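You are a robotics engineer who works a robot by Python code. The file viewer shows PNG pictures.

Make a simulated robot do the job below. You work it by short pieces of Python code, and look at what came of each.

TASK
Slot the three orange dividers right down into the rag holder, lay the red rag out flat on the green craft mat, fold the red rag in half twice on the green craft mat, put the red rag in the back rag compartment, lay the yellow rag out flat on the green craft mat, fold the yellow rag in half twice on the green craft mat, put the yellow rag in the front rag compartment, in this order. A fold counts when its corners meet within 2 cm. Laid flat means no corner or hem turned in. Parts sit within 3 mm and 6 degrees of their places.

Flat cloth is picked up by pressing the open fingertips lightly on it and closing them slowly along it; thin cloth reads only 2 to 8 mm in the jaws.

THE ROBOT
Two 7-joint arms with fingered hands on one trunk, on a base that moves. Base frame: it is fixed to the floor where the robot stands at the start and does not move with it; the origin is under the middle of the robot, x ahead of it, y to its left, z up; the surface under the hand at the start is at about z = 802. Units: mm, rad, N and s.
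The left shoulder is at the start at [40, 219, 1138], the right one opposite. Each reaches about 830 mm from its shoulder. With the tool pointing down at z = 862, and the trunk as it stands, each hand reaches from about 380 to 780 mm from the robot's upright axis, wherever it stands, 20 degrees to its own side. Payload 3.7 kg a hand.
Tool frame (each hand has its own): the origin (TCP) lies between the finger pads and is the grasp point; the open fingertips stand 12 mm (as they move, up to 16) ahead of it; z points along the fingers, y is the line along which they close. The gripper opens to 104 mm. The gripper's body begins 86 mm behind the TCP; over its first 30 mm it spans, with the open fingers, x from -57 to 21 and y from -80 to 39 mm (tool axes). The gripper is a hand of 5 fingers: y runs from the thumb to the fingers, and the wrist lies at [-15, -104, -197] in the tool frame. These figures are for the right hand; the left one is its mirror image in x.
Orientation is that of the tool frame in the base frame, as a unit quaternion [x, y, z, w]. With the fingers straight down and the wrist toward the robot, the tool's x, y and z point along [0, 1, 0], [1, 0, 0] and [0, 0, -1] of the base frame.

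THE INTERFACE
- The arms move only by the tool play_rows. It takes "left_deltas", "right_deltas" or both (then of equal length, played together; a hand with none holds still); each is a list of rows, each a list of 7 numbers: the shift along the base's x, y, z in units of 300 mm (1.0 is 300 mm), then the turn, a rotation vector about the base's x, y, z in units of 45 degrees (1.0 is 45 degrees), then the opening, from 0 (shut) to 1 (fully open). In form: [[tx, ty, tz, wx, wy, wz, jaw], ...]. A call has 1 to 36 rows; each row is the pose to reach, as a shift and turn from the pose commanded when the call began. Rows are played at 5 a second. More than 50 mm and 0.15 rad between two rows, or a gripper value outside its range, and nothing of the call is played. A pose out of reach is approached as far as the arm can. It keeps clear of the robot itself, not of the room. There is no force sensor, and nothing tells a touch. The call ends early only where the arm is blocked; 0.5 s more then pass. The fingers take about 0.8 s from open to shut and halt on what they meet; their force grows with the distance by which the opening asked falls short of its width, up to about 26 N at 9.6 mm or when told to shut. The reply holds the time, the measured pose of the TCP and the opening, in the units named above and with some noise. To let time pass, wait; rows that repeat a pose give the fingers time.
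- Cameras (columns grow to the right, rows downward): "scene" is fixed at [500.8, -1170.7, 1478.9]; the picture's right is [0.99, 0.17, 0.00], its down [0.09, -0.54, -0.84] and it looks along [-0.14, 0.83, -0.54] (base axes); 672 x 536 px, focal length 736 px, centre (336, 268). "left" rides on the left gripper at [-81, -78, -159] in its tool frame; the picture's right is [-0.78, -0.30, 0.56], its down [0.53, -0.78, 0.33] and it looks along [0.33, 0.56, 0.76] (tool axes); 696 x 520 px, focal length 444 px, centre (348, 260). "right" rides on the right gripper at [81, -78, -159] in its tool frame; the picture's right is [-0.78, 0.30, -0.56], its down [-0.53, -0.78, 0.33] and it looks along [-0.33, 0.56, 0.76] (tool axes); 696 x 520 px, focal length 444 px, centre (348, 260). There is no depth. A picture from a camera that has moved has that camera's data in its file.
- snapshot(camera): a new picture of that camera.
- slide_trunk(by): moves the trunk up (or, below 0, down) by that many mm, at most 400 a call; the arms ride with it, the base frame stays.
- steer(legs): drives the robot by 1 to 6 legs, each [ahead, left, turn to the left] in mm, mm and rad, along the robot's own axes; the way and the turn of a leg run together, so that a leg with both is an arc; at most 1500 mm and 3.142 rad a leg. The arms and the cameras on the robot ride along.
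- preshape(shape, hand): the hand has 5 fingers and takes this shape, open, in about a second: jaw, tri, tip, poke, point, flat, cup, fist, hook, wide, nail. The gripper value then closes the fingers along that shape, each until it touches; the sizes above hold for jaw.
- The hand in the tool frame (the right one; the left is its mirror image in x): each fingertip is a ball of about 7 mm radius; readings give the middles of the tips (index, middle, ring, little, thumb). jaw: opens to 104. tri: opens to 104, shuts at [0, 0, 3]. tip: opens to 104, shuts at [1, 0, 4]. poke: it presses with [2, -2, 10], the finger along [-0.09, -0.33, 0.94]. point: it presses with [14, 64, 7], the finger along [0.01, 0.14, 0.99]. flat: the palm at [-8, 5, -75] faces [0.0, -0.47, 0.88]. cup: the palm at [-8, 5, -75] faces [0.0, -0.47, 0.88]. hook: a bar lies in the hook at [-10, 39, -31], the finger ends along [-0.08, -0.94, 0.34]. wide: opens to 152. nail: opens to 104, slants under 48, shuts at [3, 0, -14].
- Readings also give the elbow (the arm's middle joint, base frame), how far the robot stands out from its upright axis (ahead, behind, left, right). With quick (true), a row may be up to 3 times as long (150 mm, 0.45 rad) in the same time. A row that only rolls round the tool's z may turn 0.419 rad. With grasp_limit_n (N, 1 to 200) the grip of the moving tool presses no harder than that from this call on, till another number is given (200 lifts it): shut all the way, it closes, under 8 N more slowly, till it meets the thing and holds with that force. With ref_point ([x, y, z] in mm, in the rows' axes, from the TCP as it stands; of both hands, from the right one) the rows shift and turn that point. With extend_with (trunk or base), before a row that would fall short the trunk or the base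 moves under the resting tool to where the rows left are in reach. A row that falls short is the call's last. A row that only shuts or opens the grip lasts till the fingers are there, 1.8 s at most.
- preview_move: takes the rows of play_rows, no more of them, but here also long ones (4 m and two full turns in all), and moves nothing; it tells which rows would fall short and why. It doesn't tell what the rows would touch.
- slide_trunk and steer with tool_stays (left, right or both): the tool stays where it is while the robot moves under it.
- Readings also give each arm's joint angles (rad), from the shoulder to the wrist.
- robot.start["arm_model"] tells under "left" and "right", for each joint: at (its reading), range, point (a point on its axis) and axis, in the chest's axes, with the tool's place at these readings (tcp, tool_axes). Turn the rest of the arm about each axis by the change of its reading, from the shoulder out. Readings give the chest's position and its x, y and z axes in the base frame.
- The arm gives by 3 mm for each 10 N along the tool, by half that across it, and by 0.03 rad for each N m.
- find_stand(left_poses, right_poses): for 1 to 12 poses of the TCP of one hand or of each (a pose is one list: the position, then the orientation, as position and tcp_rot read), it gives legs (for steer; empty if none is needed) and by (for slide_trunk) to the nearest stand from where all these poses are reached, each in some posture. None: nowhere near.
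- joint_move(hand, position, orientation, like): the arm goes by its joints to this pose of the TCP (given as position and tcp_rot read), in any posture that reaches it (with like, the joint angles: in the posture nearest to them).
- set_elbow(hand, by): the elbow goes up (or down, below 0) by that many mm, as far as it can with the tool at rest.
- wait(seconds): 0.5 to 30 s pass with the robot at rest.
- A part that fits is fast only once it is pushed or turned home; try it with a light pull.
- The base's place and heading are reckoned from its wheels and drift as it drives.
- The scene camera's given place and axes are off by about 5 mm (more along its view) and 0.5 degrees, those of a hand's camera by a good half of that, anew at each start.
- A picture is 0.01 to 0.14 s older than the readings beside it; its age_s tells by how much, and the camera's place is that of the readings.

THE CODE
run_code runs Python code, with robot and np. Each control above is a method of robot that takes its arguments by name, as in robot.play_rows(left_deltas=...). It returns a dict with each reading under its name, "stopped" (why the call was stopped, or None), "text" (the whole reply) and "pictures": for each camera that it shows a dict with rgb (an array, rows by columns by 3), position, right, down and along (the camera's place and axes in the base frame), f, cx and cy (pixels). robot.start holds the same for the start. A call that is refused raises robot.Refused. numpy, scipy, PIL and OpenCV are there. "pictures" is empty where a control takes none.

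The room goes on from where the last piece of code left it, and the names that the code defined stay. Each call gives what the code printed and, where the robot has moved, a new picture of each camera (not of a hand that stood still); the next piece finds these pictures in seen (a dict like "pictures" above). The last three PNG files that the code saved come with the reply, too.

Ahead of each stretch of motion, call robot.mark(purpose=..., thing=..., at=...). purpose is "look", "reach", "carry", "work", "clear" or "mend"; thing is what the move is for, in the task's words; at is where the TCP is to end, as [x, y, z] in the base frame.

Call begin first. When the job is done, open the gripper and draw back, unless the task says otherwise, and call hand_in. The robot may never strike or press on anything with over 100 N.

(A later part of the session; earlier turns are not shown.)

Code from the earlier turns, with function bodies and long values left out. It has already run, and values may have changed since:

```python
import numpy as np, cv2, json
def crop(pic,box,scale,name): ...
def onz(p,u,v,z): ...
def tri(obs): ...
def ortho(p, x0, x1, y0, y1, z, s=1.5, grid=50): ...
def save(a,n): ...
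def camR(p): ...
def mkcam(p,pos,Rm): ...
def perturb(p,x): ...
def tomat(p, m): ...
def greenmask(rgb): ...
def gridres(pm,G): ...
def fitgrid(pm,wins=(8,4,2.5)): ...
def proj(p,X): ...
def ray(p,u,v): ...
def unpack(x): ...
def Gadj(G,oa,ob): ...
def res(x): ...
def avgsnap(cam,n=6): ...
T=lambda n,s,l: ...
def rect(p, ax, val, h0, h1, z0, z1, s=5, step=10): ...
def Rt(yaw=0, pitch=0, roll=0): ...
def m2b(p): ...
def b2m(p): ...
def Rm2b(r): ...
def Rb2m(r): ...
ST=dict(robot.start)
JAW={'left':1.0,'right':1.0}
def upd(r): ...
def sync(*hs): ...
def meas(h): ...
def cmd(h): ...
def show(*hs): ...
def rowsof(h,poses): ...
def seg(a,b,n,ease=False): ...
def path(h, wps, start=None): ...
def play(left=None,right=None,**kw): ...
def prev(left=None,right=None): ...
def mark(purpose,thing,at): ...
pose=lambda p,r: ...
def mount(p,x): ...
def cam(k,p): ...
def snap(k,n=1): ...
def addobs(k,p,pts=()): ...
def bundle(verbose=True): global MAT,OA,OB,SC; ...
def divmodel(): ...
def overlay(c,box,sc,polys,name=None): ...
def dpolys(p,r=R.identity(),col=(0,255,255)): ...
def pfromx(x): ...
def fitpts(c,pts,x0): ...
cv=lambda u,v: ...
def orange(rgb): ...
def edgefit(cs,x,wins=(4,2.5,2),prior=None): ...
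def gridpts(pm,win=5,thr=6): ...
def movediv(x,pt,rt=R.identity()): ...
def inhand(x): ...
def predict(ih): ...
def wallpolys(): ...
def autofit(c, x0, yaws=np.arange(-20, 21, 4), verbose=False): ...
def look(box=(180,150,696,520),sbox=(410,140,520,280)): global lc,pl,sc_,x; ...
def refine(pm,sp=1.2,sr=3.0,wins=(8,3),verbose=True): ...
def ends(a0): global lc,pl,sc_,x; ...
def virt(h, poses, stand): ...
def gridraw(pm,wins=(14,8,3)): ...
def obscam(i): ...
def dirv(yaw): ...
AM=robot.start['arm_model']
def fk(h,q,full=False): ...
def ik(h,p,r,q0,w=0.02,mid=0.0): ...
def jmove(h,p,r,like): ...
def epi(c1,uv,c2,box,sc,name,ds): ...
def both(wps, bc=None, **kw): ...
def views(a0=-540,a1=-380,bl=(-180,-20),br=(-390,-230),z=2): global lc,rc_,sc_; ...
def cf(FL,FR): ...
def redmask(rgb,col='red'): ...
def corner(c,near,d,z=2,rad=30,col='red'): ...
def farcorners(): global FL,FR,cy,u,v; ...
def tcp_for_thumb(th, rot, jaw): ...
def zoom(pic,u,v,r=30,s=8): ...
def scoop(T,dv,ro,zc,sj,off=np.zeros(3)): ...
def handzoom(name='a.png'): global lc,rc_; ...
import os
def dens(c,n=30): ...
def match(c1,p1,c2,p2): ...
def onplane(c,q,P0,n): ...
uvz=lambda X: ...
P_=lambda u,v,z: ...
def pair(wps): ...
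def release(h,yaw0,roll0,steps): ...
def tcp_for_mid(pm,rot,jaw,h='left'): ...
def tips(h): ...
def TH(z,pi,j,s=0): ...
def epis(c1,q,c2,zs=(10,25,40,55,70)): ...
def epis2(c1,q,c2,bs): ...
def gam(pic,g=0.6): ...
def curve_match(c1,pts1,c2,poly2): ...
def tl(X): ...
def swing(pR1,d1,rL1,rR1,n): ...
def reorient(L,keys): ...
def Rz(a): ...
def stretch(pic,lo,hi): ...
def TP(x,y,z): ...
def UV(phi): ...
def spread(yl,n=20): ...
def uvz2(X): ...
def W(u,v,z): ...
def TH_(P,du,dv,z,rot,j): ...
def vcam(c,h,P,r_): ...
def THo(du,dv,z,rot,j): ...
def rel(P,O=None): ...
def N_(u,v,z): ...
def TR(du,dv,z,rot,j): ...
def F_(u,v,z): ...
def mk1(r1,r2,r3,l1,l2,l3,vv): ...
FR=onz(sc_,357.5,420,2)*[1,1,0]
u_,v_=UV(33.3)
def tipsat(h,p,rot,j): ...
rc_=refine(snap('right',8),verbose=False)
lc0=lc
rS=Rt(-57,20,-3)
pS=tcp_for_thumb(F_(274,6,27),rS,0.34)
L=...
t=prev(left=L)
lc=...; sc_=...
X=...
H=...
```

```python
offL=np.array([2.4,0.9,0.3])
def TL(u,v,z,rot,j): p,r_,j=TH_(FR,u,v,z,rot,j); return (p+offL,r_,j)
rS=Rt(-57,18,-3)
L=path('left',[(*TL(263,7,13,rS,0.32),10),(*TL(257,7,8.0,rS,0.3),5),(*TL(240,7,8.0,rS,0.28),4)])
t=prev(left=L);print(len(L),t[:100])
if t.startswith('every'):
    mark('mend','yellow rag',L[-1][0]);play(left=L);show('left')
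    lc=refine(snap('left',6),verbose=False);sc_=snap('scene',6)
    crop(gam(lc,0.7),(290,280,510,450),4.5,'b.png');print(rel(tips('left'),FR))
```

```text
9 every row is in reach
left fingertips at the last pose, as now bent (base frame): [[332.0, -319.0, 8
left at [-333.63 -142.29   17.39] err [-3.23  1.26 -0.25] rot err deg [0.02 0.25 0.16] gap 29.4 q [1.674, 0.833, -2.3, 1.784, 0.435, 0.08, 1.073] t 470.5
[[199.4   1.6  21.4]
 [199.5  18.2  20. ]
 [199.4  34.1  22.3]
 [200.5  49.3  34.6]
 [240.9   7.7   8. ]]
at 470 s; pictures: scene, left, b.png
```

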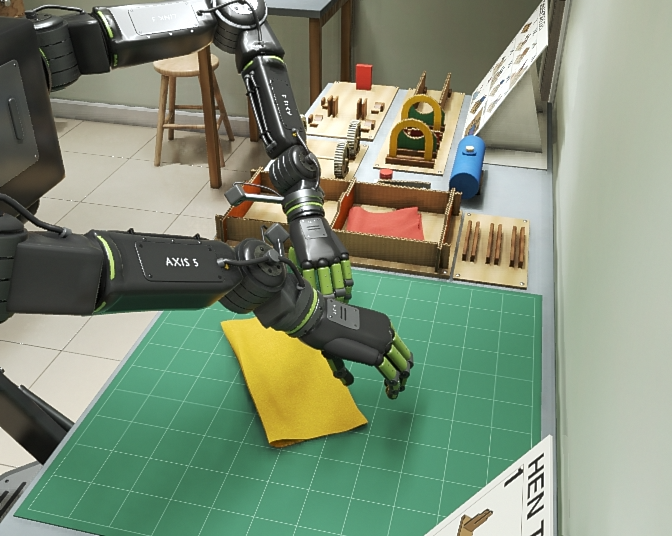

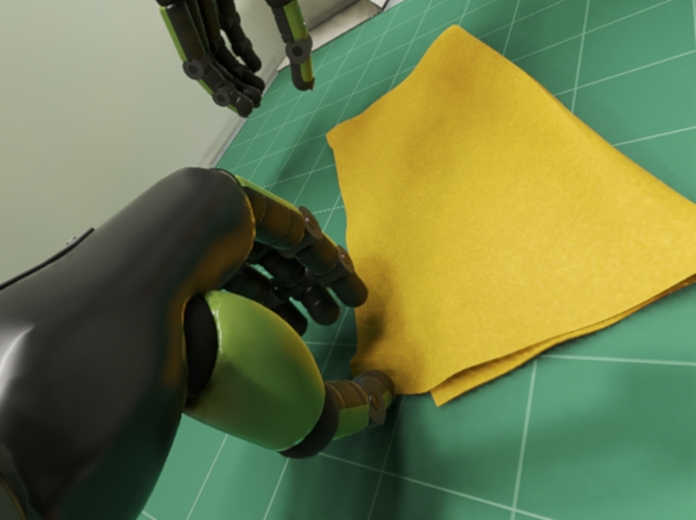

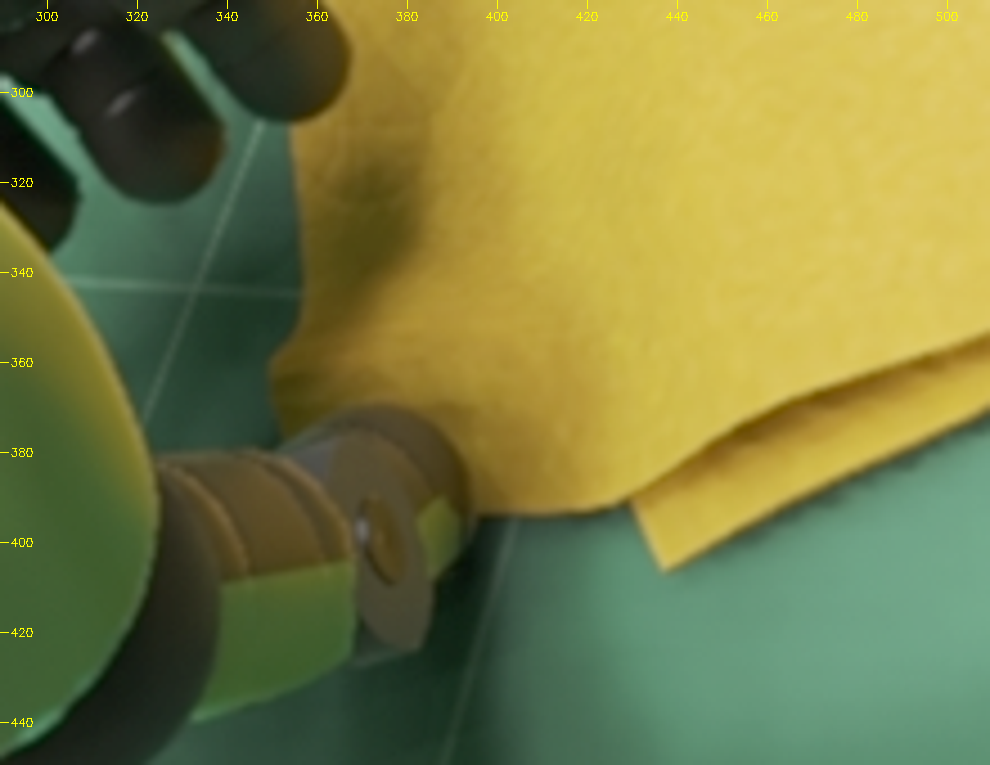

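```python
print('left hem z2',rel([onz(lc,*q,2) for q in ((397,394),(415,393.5),(430,390))],FR))
print('bottom corner',rel(onz(lc,437,406,1),FR))
for v0 in (19,21,23): print(v0,rel([onplane(lc,q,FR+v0*v_,v_) for q in ((352.5,377),(349.5,366),(350,360),(356,351),(356.5,340),(355,320))],FR))
print(proj(lc,tips('left')).round(), ST['left_fingertips'])
save(zoom(gam(lc,0.6),385,365,55,9),'a.png');os.remove('t.png')
```

```text
left hem z2 [[242.    4.    2. ]
 [245.5  -3.5   2. ]
 [247.1  -9.9   2. ]]
bottom corner [253.9 -10.3   1. ]
19 [[229.6  19.    9.3]
 [224.5  19.   10.4]
 [220.5  19.    9.1]
 [211.3  19.    2.2]
 [203.1  19.   -0.3]
 [188.3  19.   -2.6]]
21 [[226.8  21.    5.8]
 [221.4  21.    6.9]
 [217.4  21.    5.6]
 [208.   21.   -1.5]
 [199.5  21.   -4. ]
 [184.4  21.   -6.4]]
23 [[223.9  23.    2.3]
 [218.4  23.    3.4]
 [214.3  23.    2.1]
 [204.6  23.   -5.2]
 [196.   23.   -7.8]
 [180.4  23.  -10.2]]
[[359. 293.]
 [332. 312.]
 [302. 326.]
 [260. 330.]
 [381. 389.]] [[-5.7, 22.4, 3.3], [10.9, 21.8, 3.7], [26.7, 22.6, 0.6], [41.2, 25.3, -12.3], [0.3, -21.2, 3.0]]
at 470 s; pictures: a.png
```

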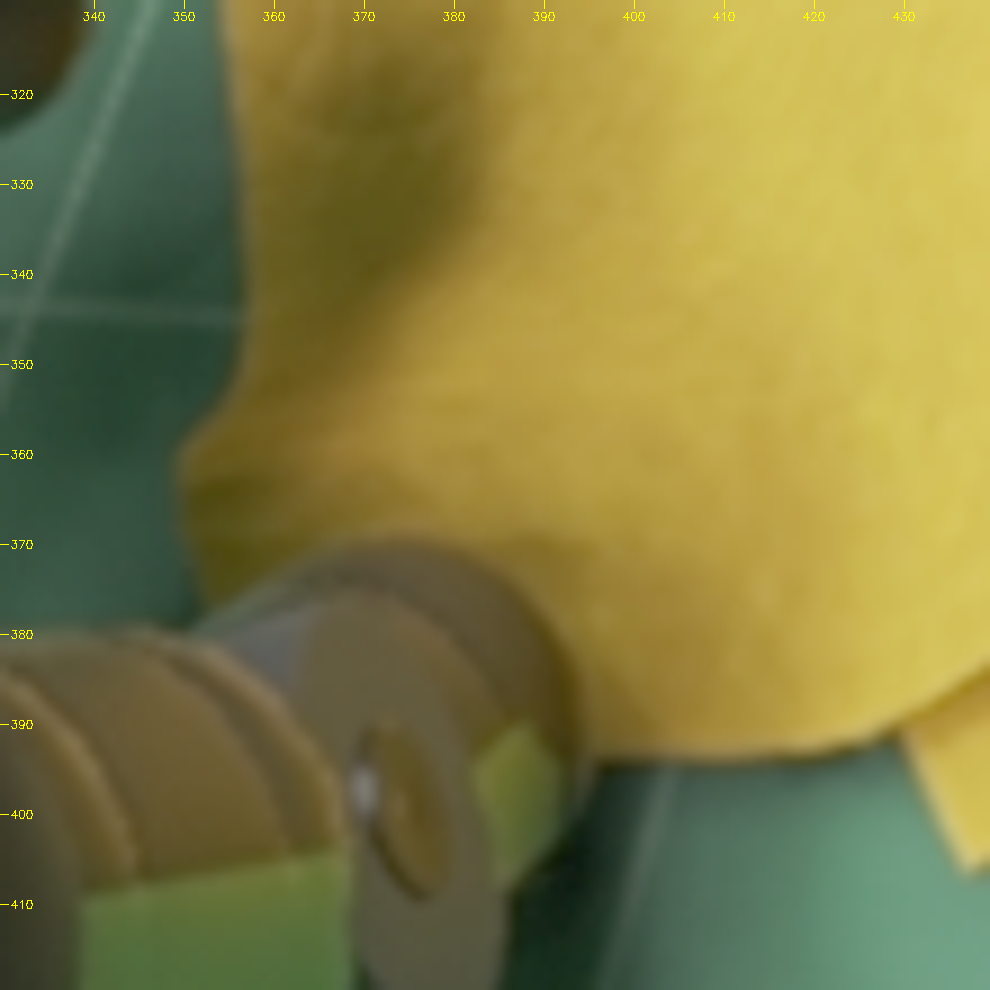

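```python
offL=np.array([2.6,0.0,0.2])
L=[TL(u,7,8.1,Rt(-57,p,-2),j) for u,p,j in ((238.5,12,0.25),(237,7,0.21),(235.5,6,0.17),(235,6.5,0.13),(235,7.5,0.09),(235,8.5,0.04))]
L+=[(L[-1][0]+L[-1][1].apply([0,-1.5,0]),L[-1][1],0)]*2
t=prev(left=L);print(len(L),t[:100])
if t.startswith('every'):
    play(left=L,grasp_limit_n=9);show('left')
    lc=refine(snap('left',6),verbose=False);sc_=snap('scene',6)
    crop(gam(lc,0.7),(290,270,510,440),4.5,'b.png');print(rel(tips('left'),FR))
```

```text
8 every row is in reach
left fingertips at the last pose, as now bent (base frame): [[327.0, -311.0, 8
left at [-336.68 -137.6    13.39] err [-2.35  0.51  1.35] rot err deg [0.34 0.09 0.43] gap 0.3 q [1.876, 0.667, -2.529, 1.803, 0.351, 0.031, 1.34] t 472.5
[[220.8   0.2   9.5]
 [225.6  18.5   9.4]
 [226.6  35.2  11.4]
 [226.7  50.2  26. ]
 [233.2   7.5   8.9]]
at 473 s; pictures: scene, left, b.png
```

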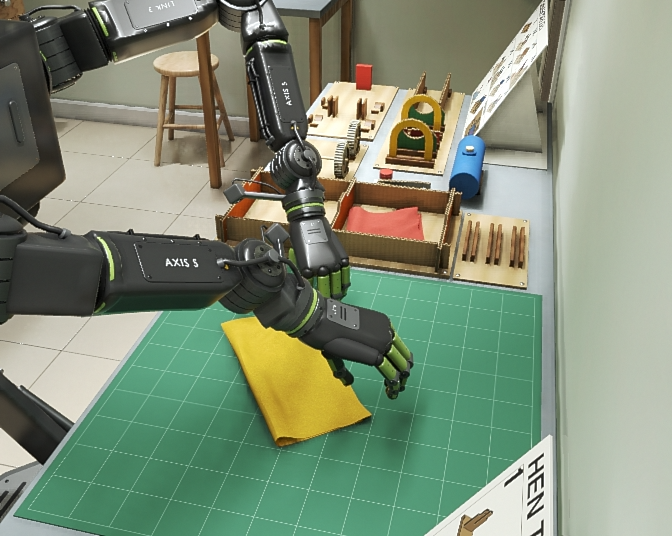

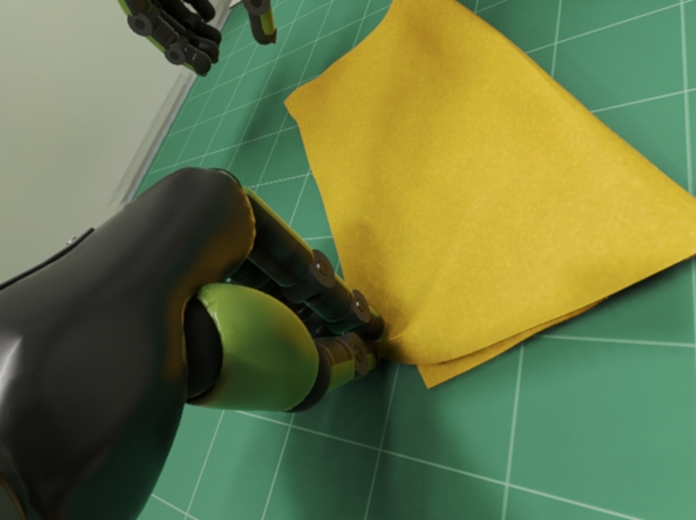

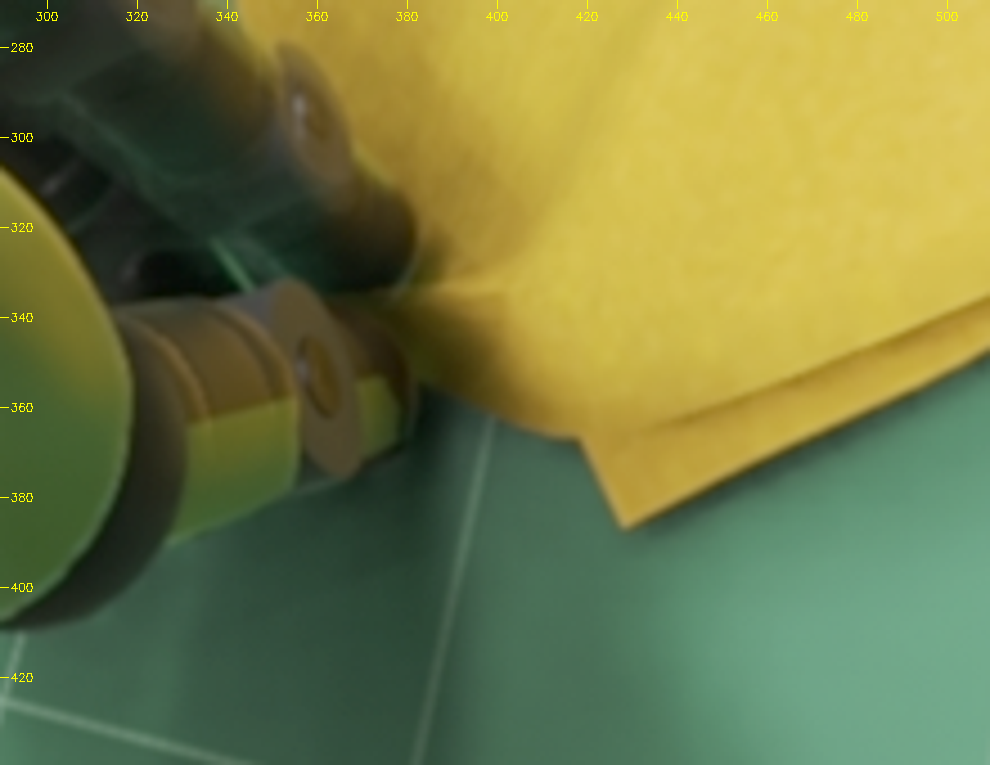

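```python
sc_=snap('scene',12);rc_=refine(snap('right',6),verbose=False);lc=refine(snap('left',6),verbose=False)
crop(gam(sc_,0.8),(255,385,385,460),8,'a.png');crop(gam(rc_,0.8),(200,350,400,520),5,'b.png')
X=tri([(sc_,371.5,416.5),(lc,284,102)]);print('TR',rel(X[0],FR),X[1])
print('bottom FL',rel(onz(lc,428.5,387,1),FR))
print('fold',[rel(onz(sc_,*q,6),FR).tolist() for q in ((221,323),(277,442))])
```

```text
TR [-3.5 18.2  5.9] [0.6, 0.6]
bottom FL [254.2  -9.8   1. ]
fold [[252.4, -121.3, 6.0], [-5.9, -108.2, 6.0]]
at 473 s; pictures: a.png, b.png
```

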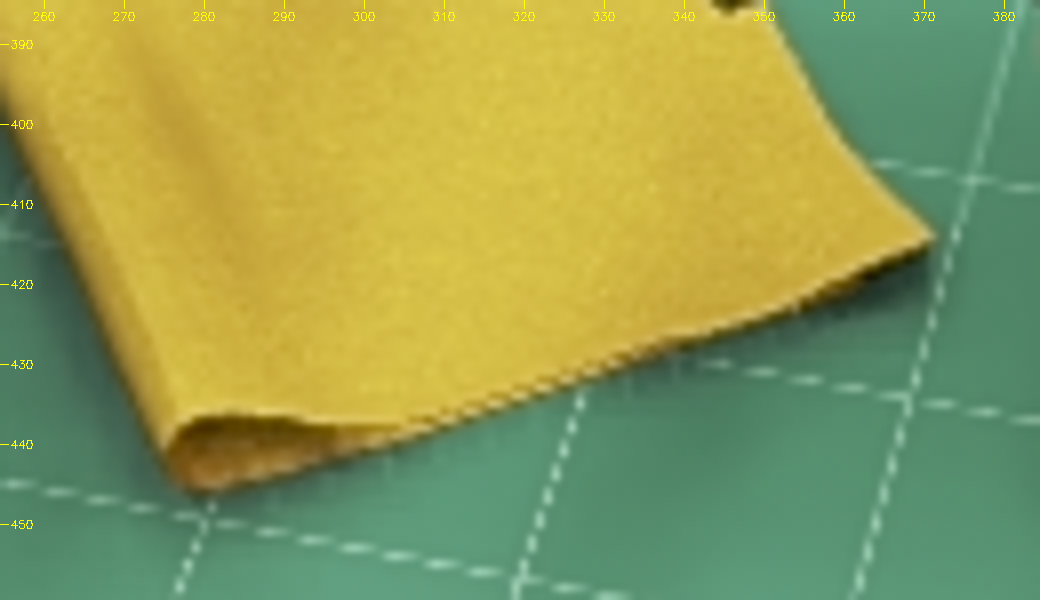

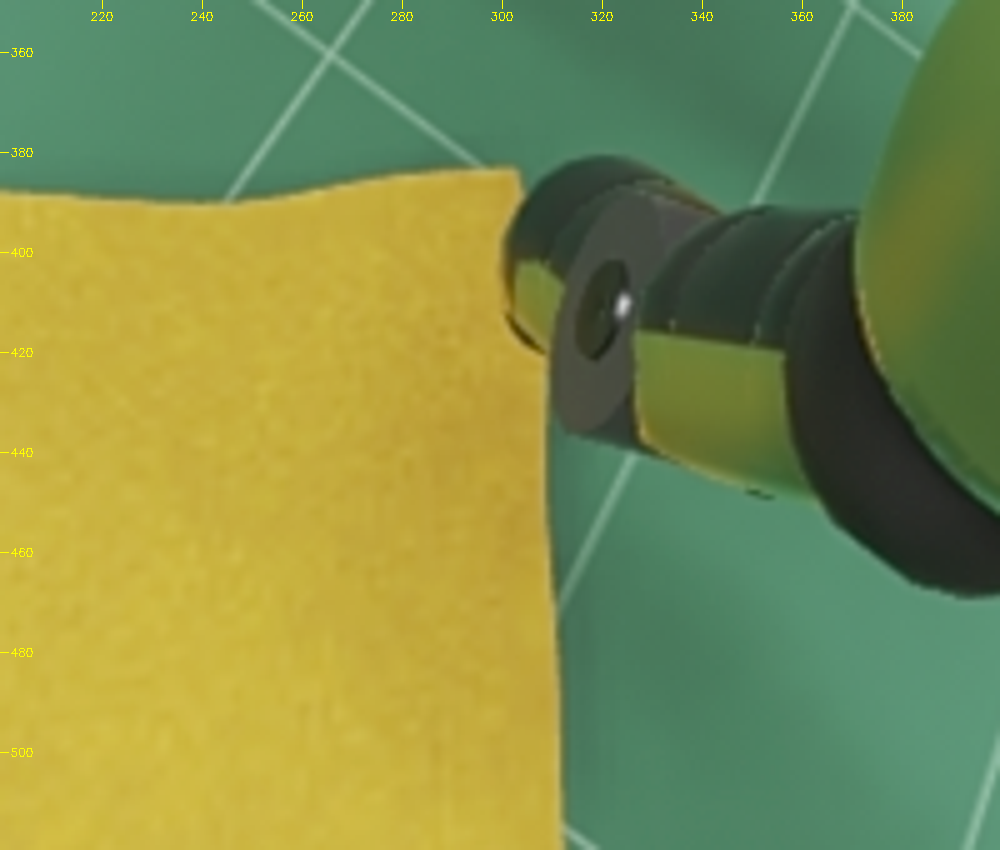

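```python
rM=Rt(-57,8,-2)
L=path('left',[(F_(226,3,30),rM,0,10),(F_(216,-24,76),Rt(-58,8,0),0,16),(F_(206,-54,99),Rt(-60,8,2),0,14),(F_(203,-82,96),Rt(-62,8,4),0,12)])
t=prev(left=L);print(len(L),t[:100])
if t.startswith('every'):
    mark('mend','yellow rag',L[-1][0]);play(left=L);show('left')
    lc=refine(snap('left',6),verbose=False);sc_=snap('scene',8);rc_=refine(snap('right',6),verbose=False)
    crop(gam(sc_,0.8),(200,270,390,460),5,'a.png');save(gam(rc_,0.8)['rgb'],'b.png')
```

```text
12 every row is in reach
left fingertips at the last pose, as now bent (base frame): [[249.0, -359.0, 8
left at [-398.52 -205.85   97.49] err [-0.27  1.11  1.49] rot err deg [0.31 0.15 0.16] gap 0.3 q [0.55, 0.466, -0.531, 2.159, -2.229, 1.477, 3.009] t 478.5
at 478 s; pictures: scene, left, a.png, b.png
```

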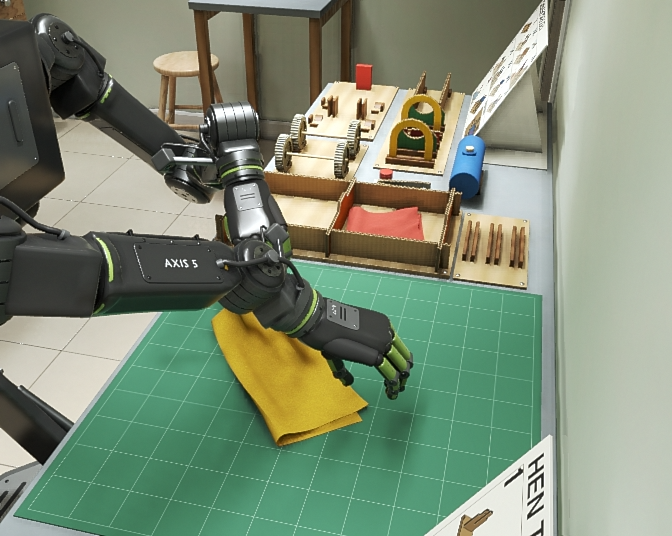

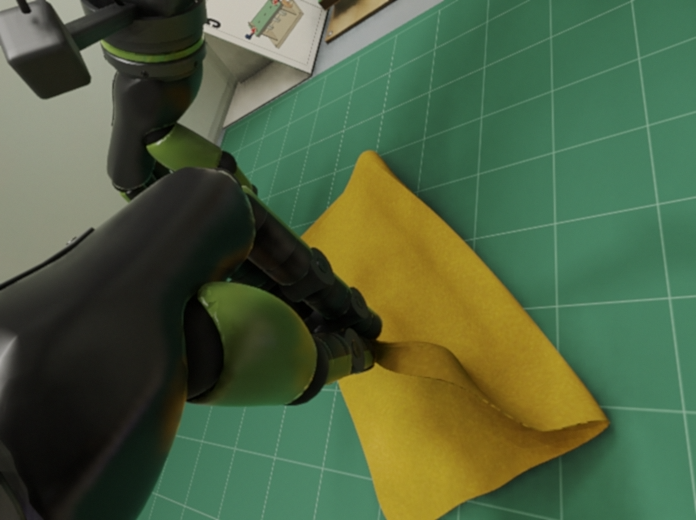

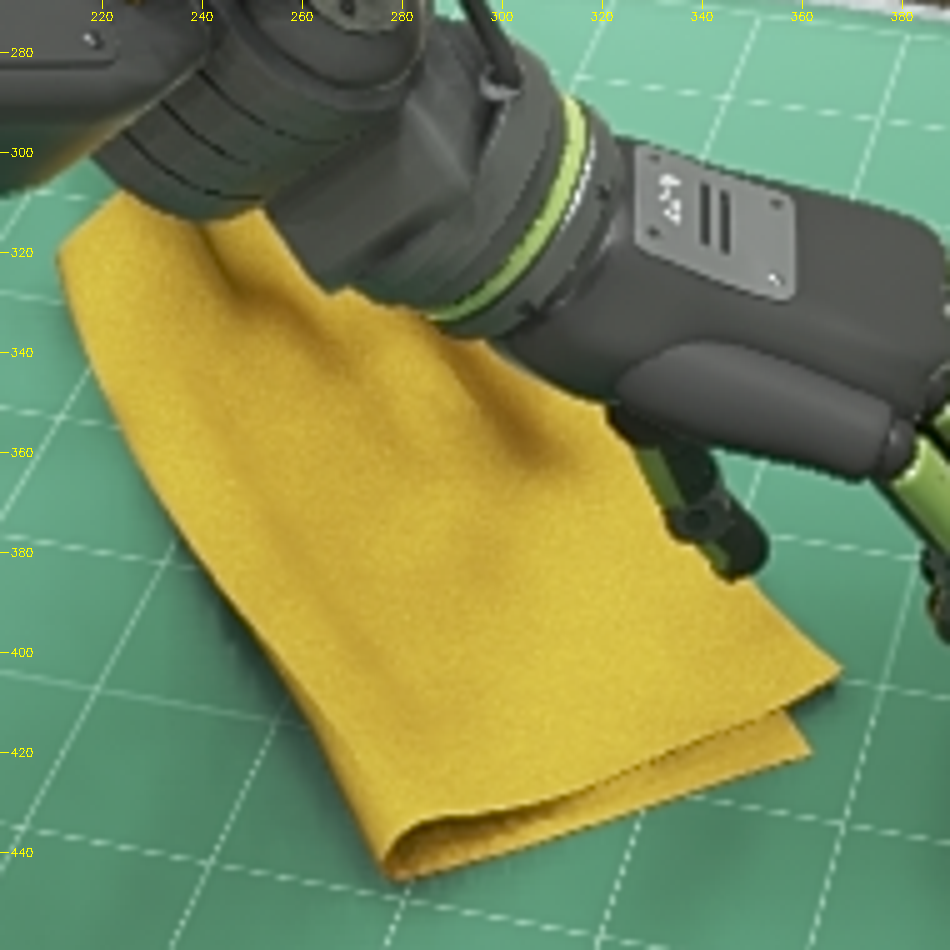

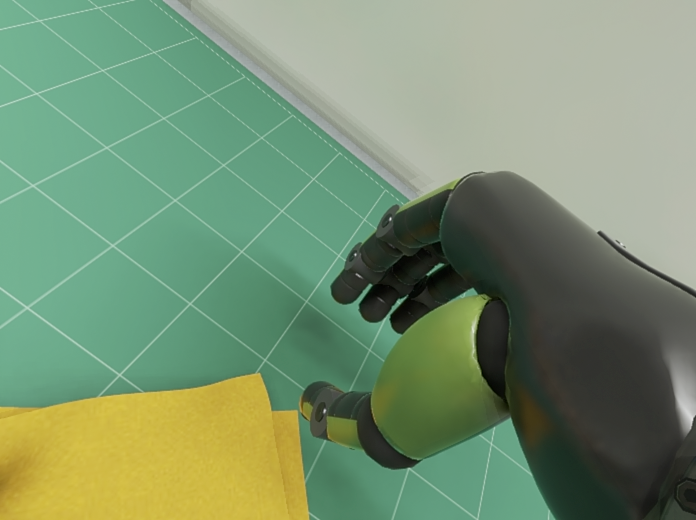

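```python
print({k:v for k,v in ST.items() if 'elbow' in k})
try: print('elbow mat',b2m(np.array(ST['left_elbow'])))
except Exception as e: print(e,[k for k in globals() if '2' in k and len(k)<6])
X=tri([(sc_,368,404),(rc_,260,373)]);print('TR',rel(X[0],FR),X[1])
print('BR',rel(onz(sc_,362,420.5,1.5),FR),rel(onz(rc_,298,410.5,1.5),FR))
X=tri([(sc_,211,321),(lc,609,423)]);print('foldL',rel(X[0],FR),X[1])
print('bottom left hem',rel([onz(lc,*q,2) for q in ((440,518),(470,500),(500,488),(530,466),(560,455),(590,440))],FR))
print('bottom far hem',rel([onz(lc,*q,2) for q in ((385,518),(372,480),(358,435),(339,382))],FR))
print('fold',rel([onz(lc,*q,6) for q in ((590,392),(560,350),(520,303),(470,243),(420,198),(378,153))],FR))
crop(sc_,(130,90,480,290),3,'a.png')
```

```text
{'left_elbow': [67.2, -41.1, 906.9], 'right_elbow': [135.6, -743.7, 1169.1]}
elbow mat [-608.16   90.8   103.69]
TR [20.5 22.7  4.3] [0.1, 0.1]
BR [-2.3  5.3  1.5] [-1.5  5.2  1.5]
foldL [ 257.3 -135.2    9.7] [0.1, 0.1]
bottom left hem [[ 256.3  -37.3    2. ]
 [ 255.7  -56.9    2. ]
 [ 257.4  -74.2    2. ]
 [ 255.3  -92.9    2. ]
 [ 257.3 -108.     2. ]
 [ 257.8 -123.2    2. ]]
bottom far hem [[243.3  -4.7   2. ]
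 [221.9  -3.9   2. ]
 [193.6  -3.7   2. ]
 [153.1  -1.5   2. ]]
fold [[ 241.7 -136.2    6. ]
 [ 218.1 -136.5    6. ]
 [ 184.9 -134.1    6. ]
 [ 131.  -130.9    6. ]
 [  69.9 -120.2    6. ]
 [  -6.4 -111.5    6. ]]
at 478 s; pictures: a.png
```

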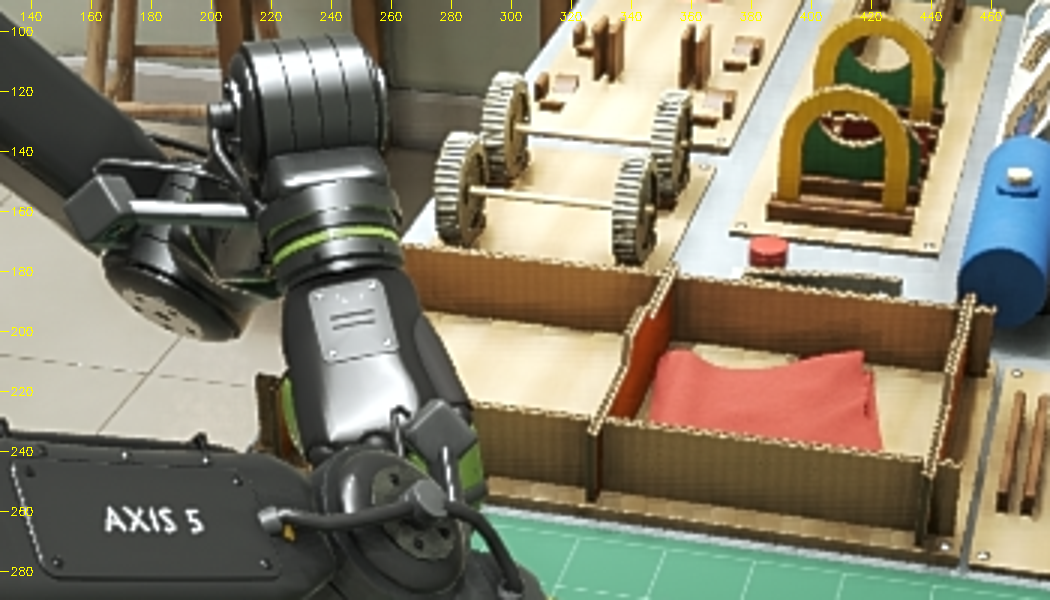

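```python
print(np.round(AM['left']['range'],2).tolist()); print(np.round(AM['right']['range'],2).tolist())
def family(h,p,r,q0,n=40,st=0.12):
    lo,hi=np.array(AM[h]['range']).T; out=[]
    q0,e=ik(h,p,r,np.array(q0,float),w=0.002)
    if e>1: return []
    def J(q):
        P,Ro=fk(h,q);M=[]
        for i in range(7):
            d=np.zeros(7);d[i]=1e-5;P2,R2=fk(h,q+d);M.append(np.r_[(P2-P)/300,(R2*Ro.inv()).as_rotvec()]/1e-5)
        return np.array(M).T
    for sg in (1,-1):
        q=q0.copy();dprev=None;br=[]
        for k in range(n):
            d=np.linalg.svd(J(q))[2][-1]
            if dprev is None: d=d*sg
            elif d@dprev<0: d=-d
            dprev=d;q2=q+st*d
            if (q2<lo).any() or (q2>hi).any(): break
            q,e=ik(h,p,r,q2,w=0.002)
            if e>1: break
            br.append(q)
        out=(br[::-1]+[q0]) if sg==1 else out+br
    return [(q,fk(h,q,True)[2][3]) for q in out]
qn=np.array(ST['left_joint angles'])
for nm,p,r_,q0 in (('now',*cmd('left'),qn),('land',F_(236,-27,15),Rt(-57,10,-2),qn),('land-old',F_(236,-27,15),Rt(-57,10,-2),[1.876,0.667,-2.529,1.803,0.351,0.031,1.34])):
    print(nm)
    for q,e in family('left',p,r_,q0,n=50,st=0.15)[::3]: print('  ',q.round(2),e.round())
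```

```text
[[-1.15, 2.97], [-0.4, 2.57], [-2.57, 2.57], [0.03, 2.51], [-2.86, 2.86], [-2.01, 2.01], [-3.0, 3.0]]
[[-1.15, 2.97], [-0.4, 2.57], [-2.57, 2.57], [0.03, 2.51], [-2.86, 2.86], [-2.01, 2.01], [-3.0, 3.0]]
now
   [ 0.55  0.45 -0.53  2.15 -2.24  1.47  3.  ] [-608.   90.  101.]
   [ 0.43  0.22 -0.33  2.15 -2.37  1.68  2.81] [-627.   23.   66.]
   [ 0.37 -0.03 -0.16  2.15 -2.54  1.85  2.6 ] [-642.  -52.   52.]
   [ 0.35 -0.27 -0.01  2.15 -2.75  1.98  2.35] [-653. -125.   60.]
land
   [ 0.7   0.87 -0.97  1.94 -1.96  0.83  2.99] [-625.  194.  181.]
   [ 0.49  0.74 -0.67  1.94 -2.02  1.02  2.88] [-644.  166.  134.]
   [ 0.35  0.55 -0.41  1.94 -2.11  1.23  2.76] [-662.  119.   87.]
   [ 0.27  0.31 -0.18  1.94 -2.24  1.45  2.6 ] [-674.   54.   53.]
   [ 0.25  0.06  0.02  1.94 -2.4   1.65  2.42] [-678.  -20.   38.]
   [ 0.27 -0.18  0.21  1.94 -2.6   1.8   2.2 ] [-672.  -92.   45.]
   [ 0.34 -0.39  0.4   1.94 -2.81  1.91  1.98] [-659. -154.   68.]
land-old
   [ 1.89  0.69 -2.56  1.94 -0.62 -0.1   2.29] [-528.  153.  403.]
   [ 1.87  0.71 -2.52  1.94 -0.32 -0.09  1.96] [-531.  159.  396.]
   [ 1.85  0.73 -2.49  1.94 -0.01 -0.08  1.64] [-533.  164.  391.]
   [ 1.82  0.75 -2.45  1.94  0.3  -0.08  1.31] [-536.  168.  385.]
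   [ 1.8   0.78 -2.41  1.94  0.6  -0.1   0.99] [-539.  173.  378.]
   [ 1.75  0.81 -2.34  1.94  0.9  -0.14  0.66] [-545.  181.  367.]
   [ 1.64  0.87 -2.18  1.94  1.13 -0.22  0.36] [-555.  193.  343.]
   [ 1.43  0.94 -1.91  1.94  1.23 -0.37  0.15] [-572.  205.  305.]
   [ 1.18  0.96 -1.59  1.94  1.24 -0.52  0.03] [-590.  210.  265.]
   [ 0.93  0.94 -1.27  1.94  1.22 -0.67 -0.06] [-607.  207.  223.]
   [ 0.69  0.87 -0.95  1.94  1.18 -0.83 -0.16] [-626.  193.  179.]
   [ 0.48  0.73 -0.65  1.94  1.12 -1.03 -0.26] [-645.  164.  131.]
   [ 0.34  0.53 -0.39  1.94  1.02 -1.24 -0.39] [-663.  116.   85.]
   [ 0.27  0.3  -0.17  1.94  0.89 -1.46 -0.55] [-675.   51.   52.]
   [ 0.25  0.05  0.03  1.94  0.73 -1.66 -0.74] [-677.  -24.   38.]
   [ 0.28 -0.19  0.22  1.94  0.53 -1.81 -0.95] [-671.  -96.   46.]
at 478 s; pictures: none, as the robot has not moved
```

```python
print('top far hem',rel([onz(rc_,*q,3.5) for q in ((260,373),(245,375),(230,379),(190,388),(120,394),(40,408))],FR).tolist())
print('top right hem',rel([onz(rc_,*q,4.5) for q in ((266,390),(272,410),(277,450),(284,490))],FR).tolist())
offR=np.array([1.3,0.8,0.3])
def TRr(u,v,z,rot,j): p,r_,j=TH_(FR,u,v,z,rot,j); return (p+offR,r_,j)
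L=path('left',[(F_(221,-62,63),Rt(-59,9,1),0,14),(F_(233,-37,30),Rt(-57,10,-2),0,12),(F_(236,-28,19),Rt(-57,11,-2),0,8)])
rD=Rt(14,18,6)
Rr=seg((*cmd('right'),JAW['right']),TRr(28,15,20,rD,0.3),len(L))
t=prev(left=L,right=Rr);print(len(L),t[:500])
```

```text
top far hem [[20.2, 23.2, 3.5], [28.2, 21.4, 3.5], [35.9, 18.7, 3.5], [54.9, 12.9, 3.5], [84.4, 8.2, 3.5], [112.4, 0.8, 3.5]]
top right hem [[17.3, 14.0, 4.5], [14.1, 3.9, 4.5], [11.7, -15.1, 4.5], [8.6, -32.6, 4.5]]
10 every row is in reach
left fingertips at the last pose, as now bent (base frame): [[281.0, -305.0, 818.0], [295.0, -294.0, 819.0], [309.0, -284.0, 821.0], [321.0, -277.0, 834.0], [285.0, -294.0, 817.0]]
right fingertips at the last pose, as now bent (base frame): [[470.0, -446.0, 838.0], [473.0, -462.0, 836.0], [476.0, -478.0, 839.0], [478.0, -495.0, 849.0], [423.0, -460.0, 823.0]]
at 478 s; pictures: scene
```

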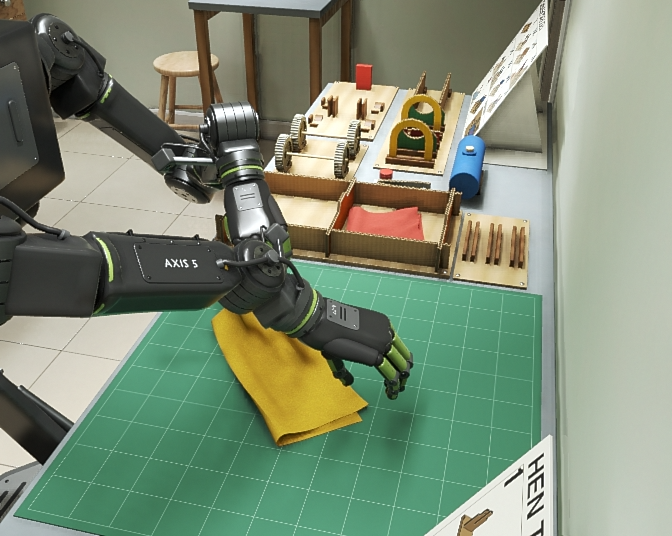

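```python
mark('mend','yellow rag',L[-1][0]);play(left=L,right=Rr);show();print('elbow',b2m(np.array(ST['left_elbow'])))
lc=refine(snap('left',6),verbose=False);sc_=snap('scene',8);rc_=refine(snap('right',6),verbose=False)
crop(gam(sc_,0.8),(200,270,390,460),5,'a.png');crop(gam(lc,0.7),(290,260,510,440),4.5,'b.png');crop(gam(rc_,0.8),(200,300,440,500),4,'c.png')
print(rel(tips('left'),FR),rel(tips('right'),FR))
```

```text
left at [-372.74 -148.99   18.19] err [-1.51  0.74 -0.81] rot err deg [0.33 0.13 0.17] gap 0.3 q [0.307, 0.482, -0.318, 1.955, -2.138, 1.299, 2.71] t 481.7
right at [-200.85 -294.42   30.19] err [-2.15 -0.23  0.23] rot err deg [-0.48  0.5   0.02] gap 33.5 q [1.503, 0.421, -1.981, 1.504, 0.407, -0.668, 1.635] t 481.7
elbow [-668.63  100.37   75.29]
[[232.3 -35.1  14.3]
 [236.4 -17.6  15.4]
 [237.1  -1.3  17.3]
 [237.3  13.8  30.8]
 [241.7 -27.3  13.3]] [[ 20.1  59.4  34.6]
 [  3.3  53.7  32.3]
 [-11.4  48.   34.4]
 [-26.8  41.   44.8]
 [ 28.1  15.4  21.2]]
at 482 s; pictures: scene, right, left, a.png, b.png, c.png
```

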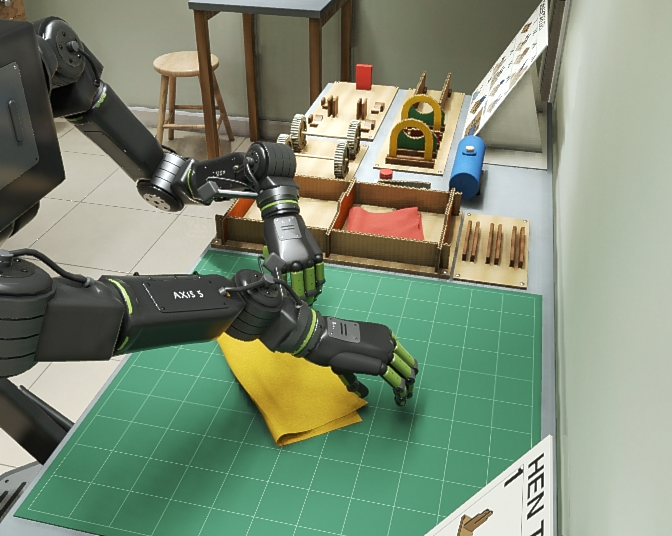

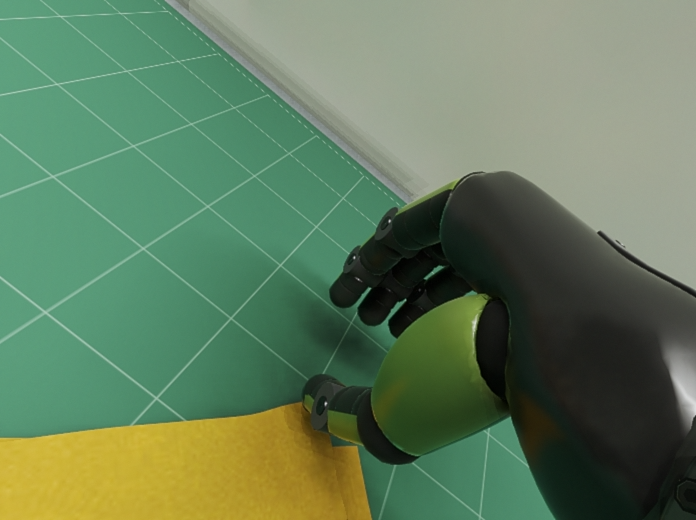

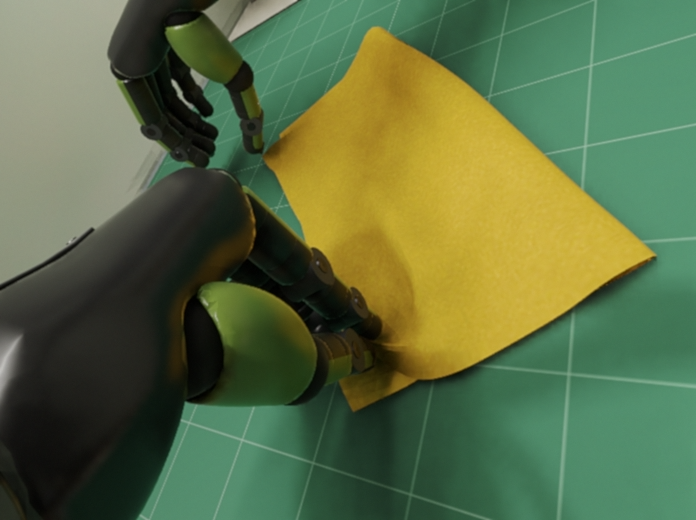

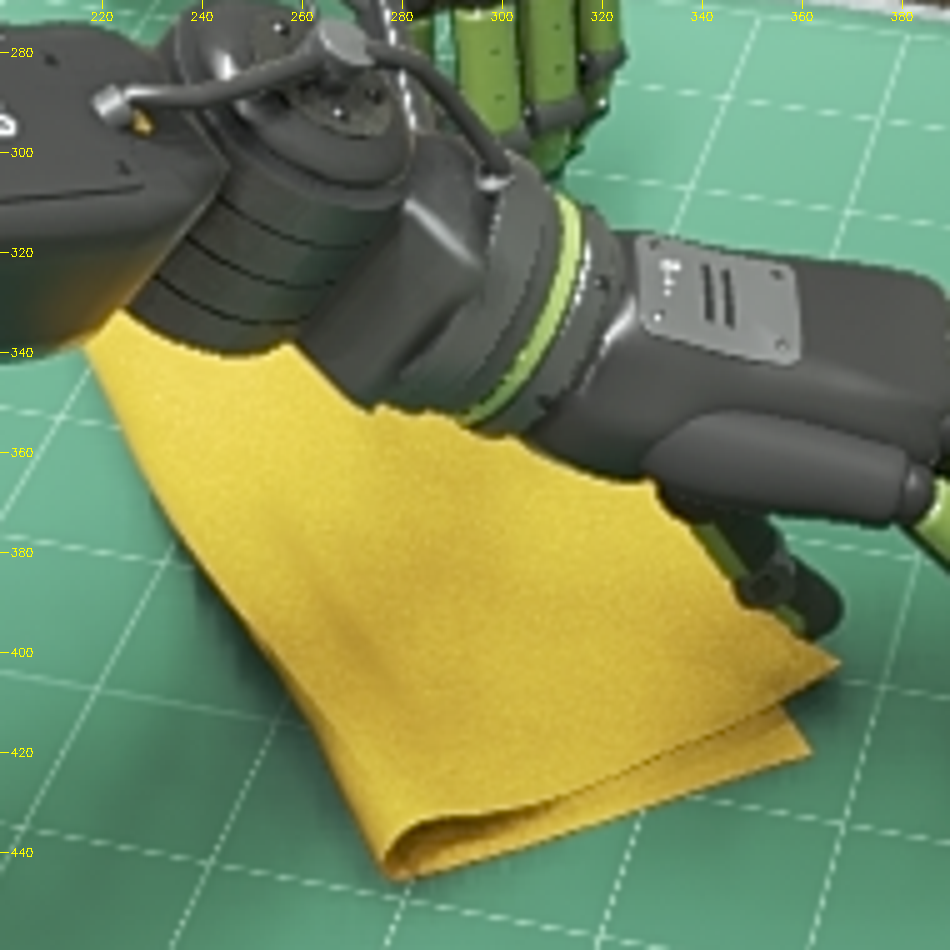

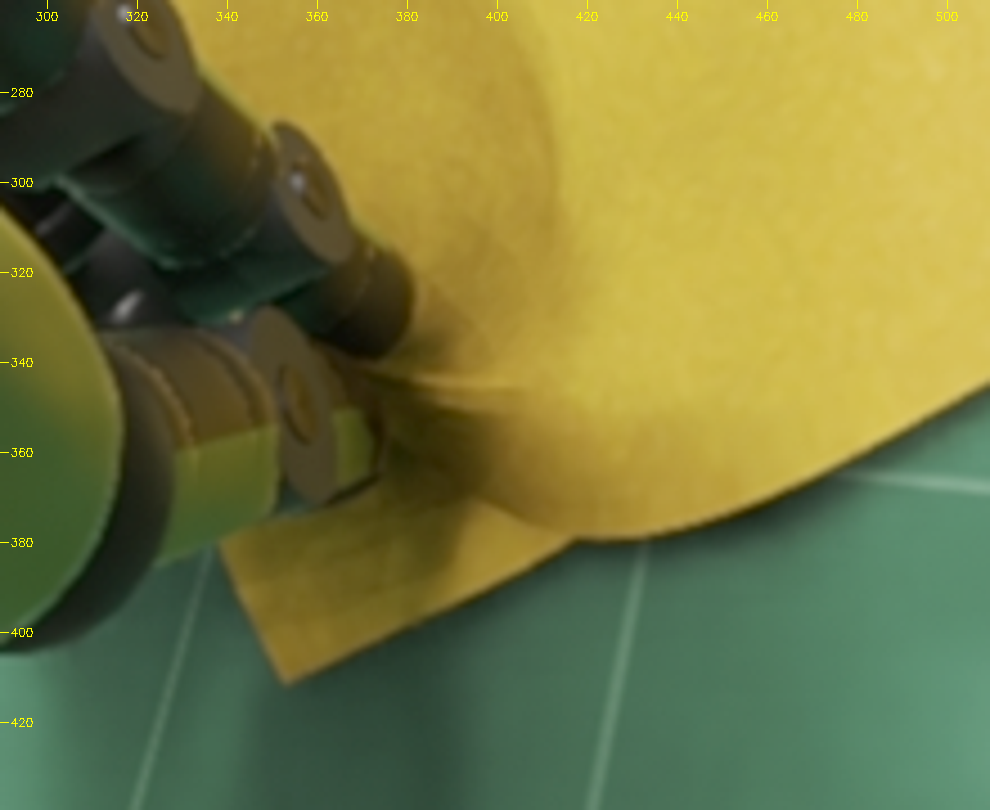

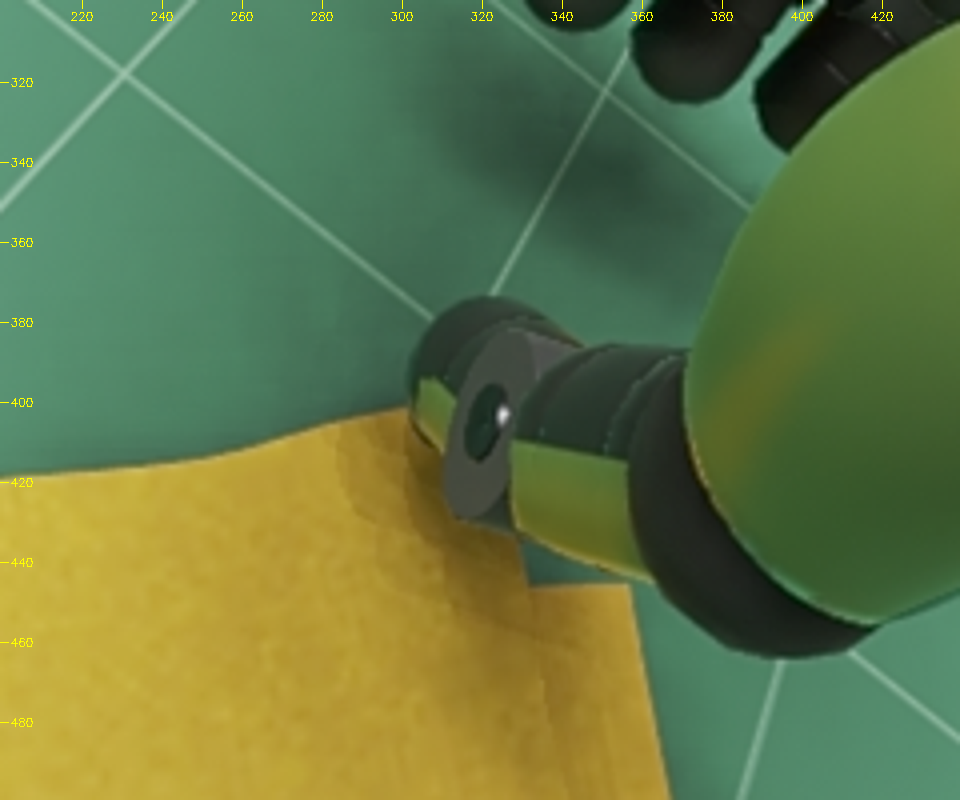

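```python
Rr=path('right',[(*TRr(28,15,11,rD,0.3),9),(*TRr(28,15,7.2,rD,0.3),3),(*TRr(16,11.5,7.2,rD,0.3),4),(*TRr(6,6,7.6,rD,0.3),4)])
mark('mend','yellow rag',Rr[-1][0]);play(right=Rr);show('right')
lc=refine(snap('left',6),verbose=False);sc_=snap('scene',8);rc_=refine(snap('right',6),verbose=False)
crop(gam(sc_,0.8),(255,370,385,460),7,'a.png');crop(gam(lc,0.7),(200,10,696,440),2,'b.png');crop(gam(rc_,0.8),(200,300,440,500),4,'c.png')
print(rel(tips('right'),FR))
```

```text
right at [-195.75 -318.71   19.19] err [-1.6  -1.19  1.63] rot err deg [-0.48  0.5   0.02] gap 32.5 q [1.48, 0.464, -1.988, 1.485, 0.375, -0.613, 1.632] t 484.0
[[ -3.   50.3  23.6]
 [-19.8  44.6  21.3]
 [-34.5  38.9  23.4]
 [-49.9  31.9  33.8]
 [  6.2   4.6   9.5]]
at 484 s; pictures: scene, right, a.png, b.png, c.png
```

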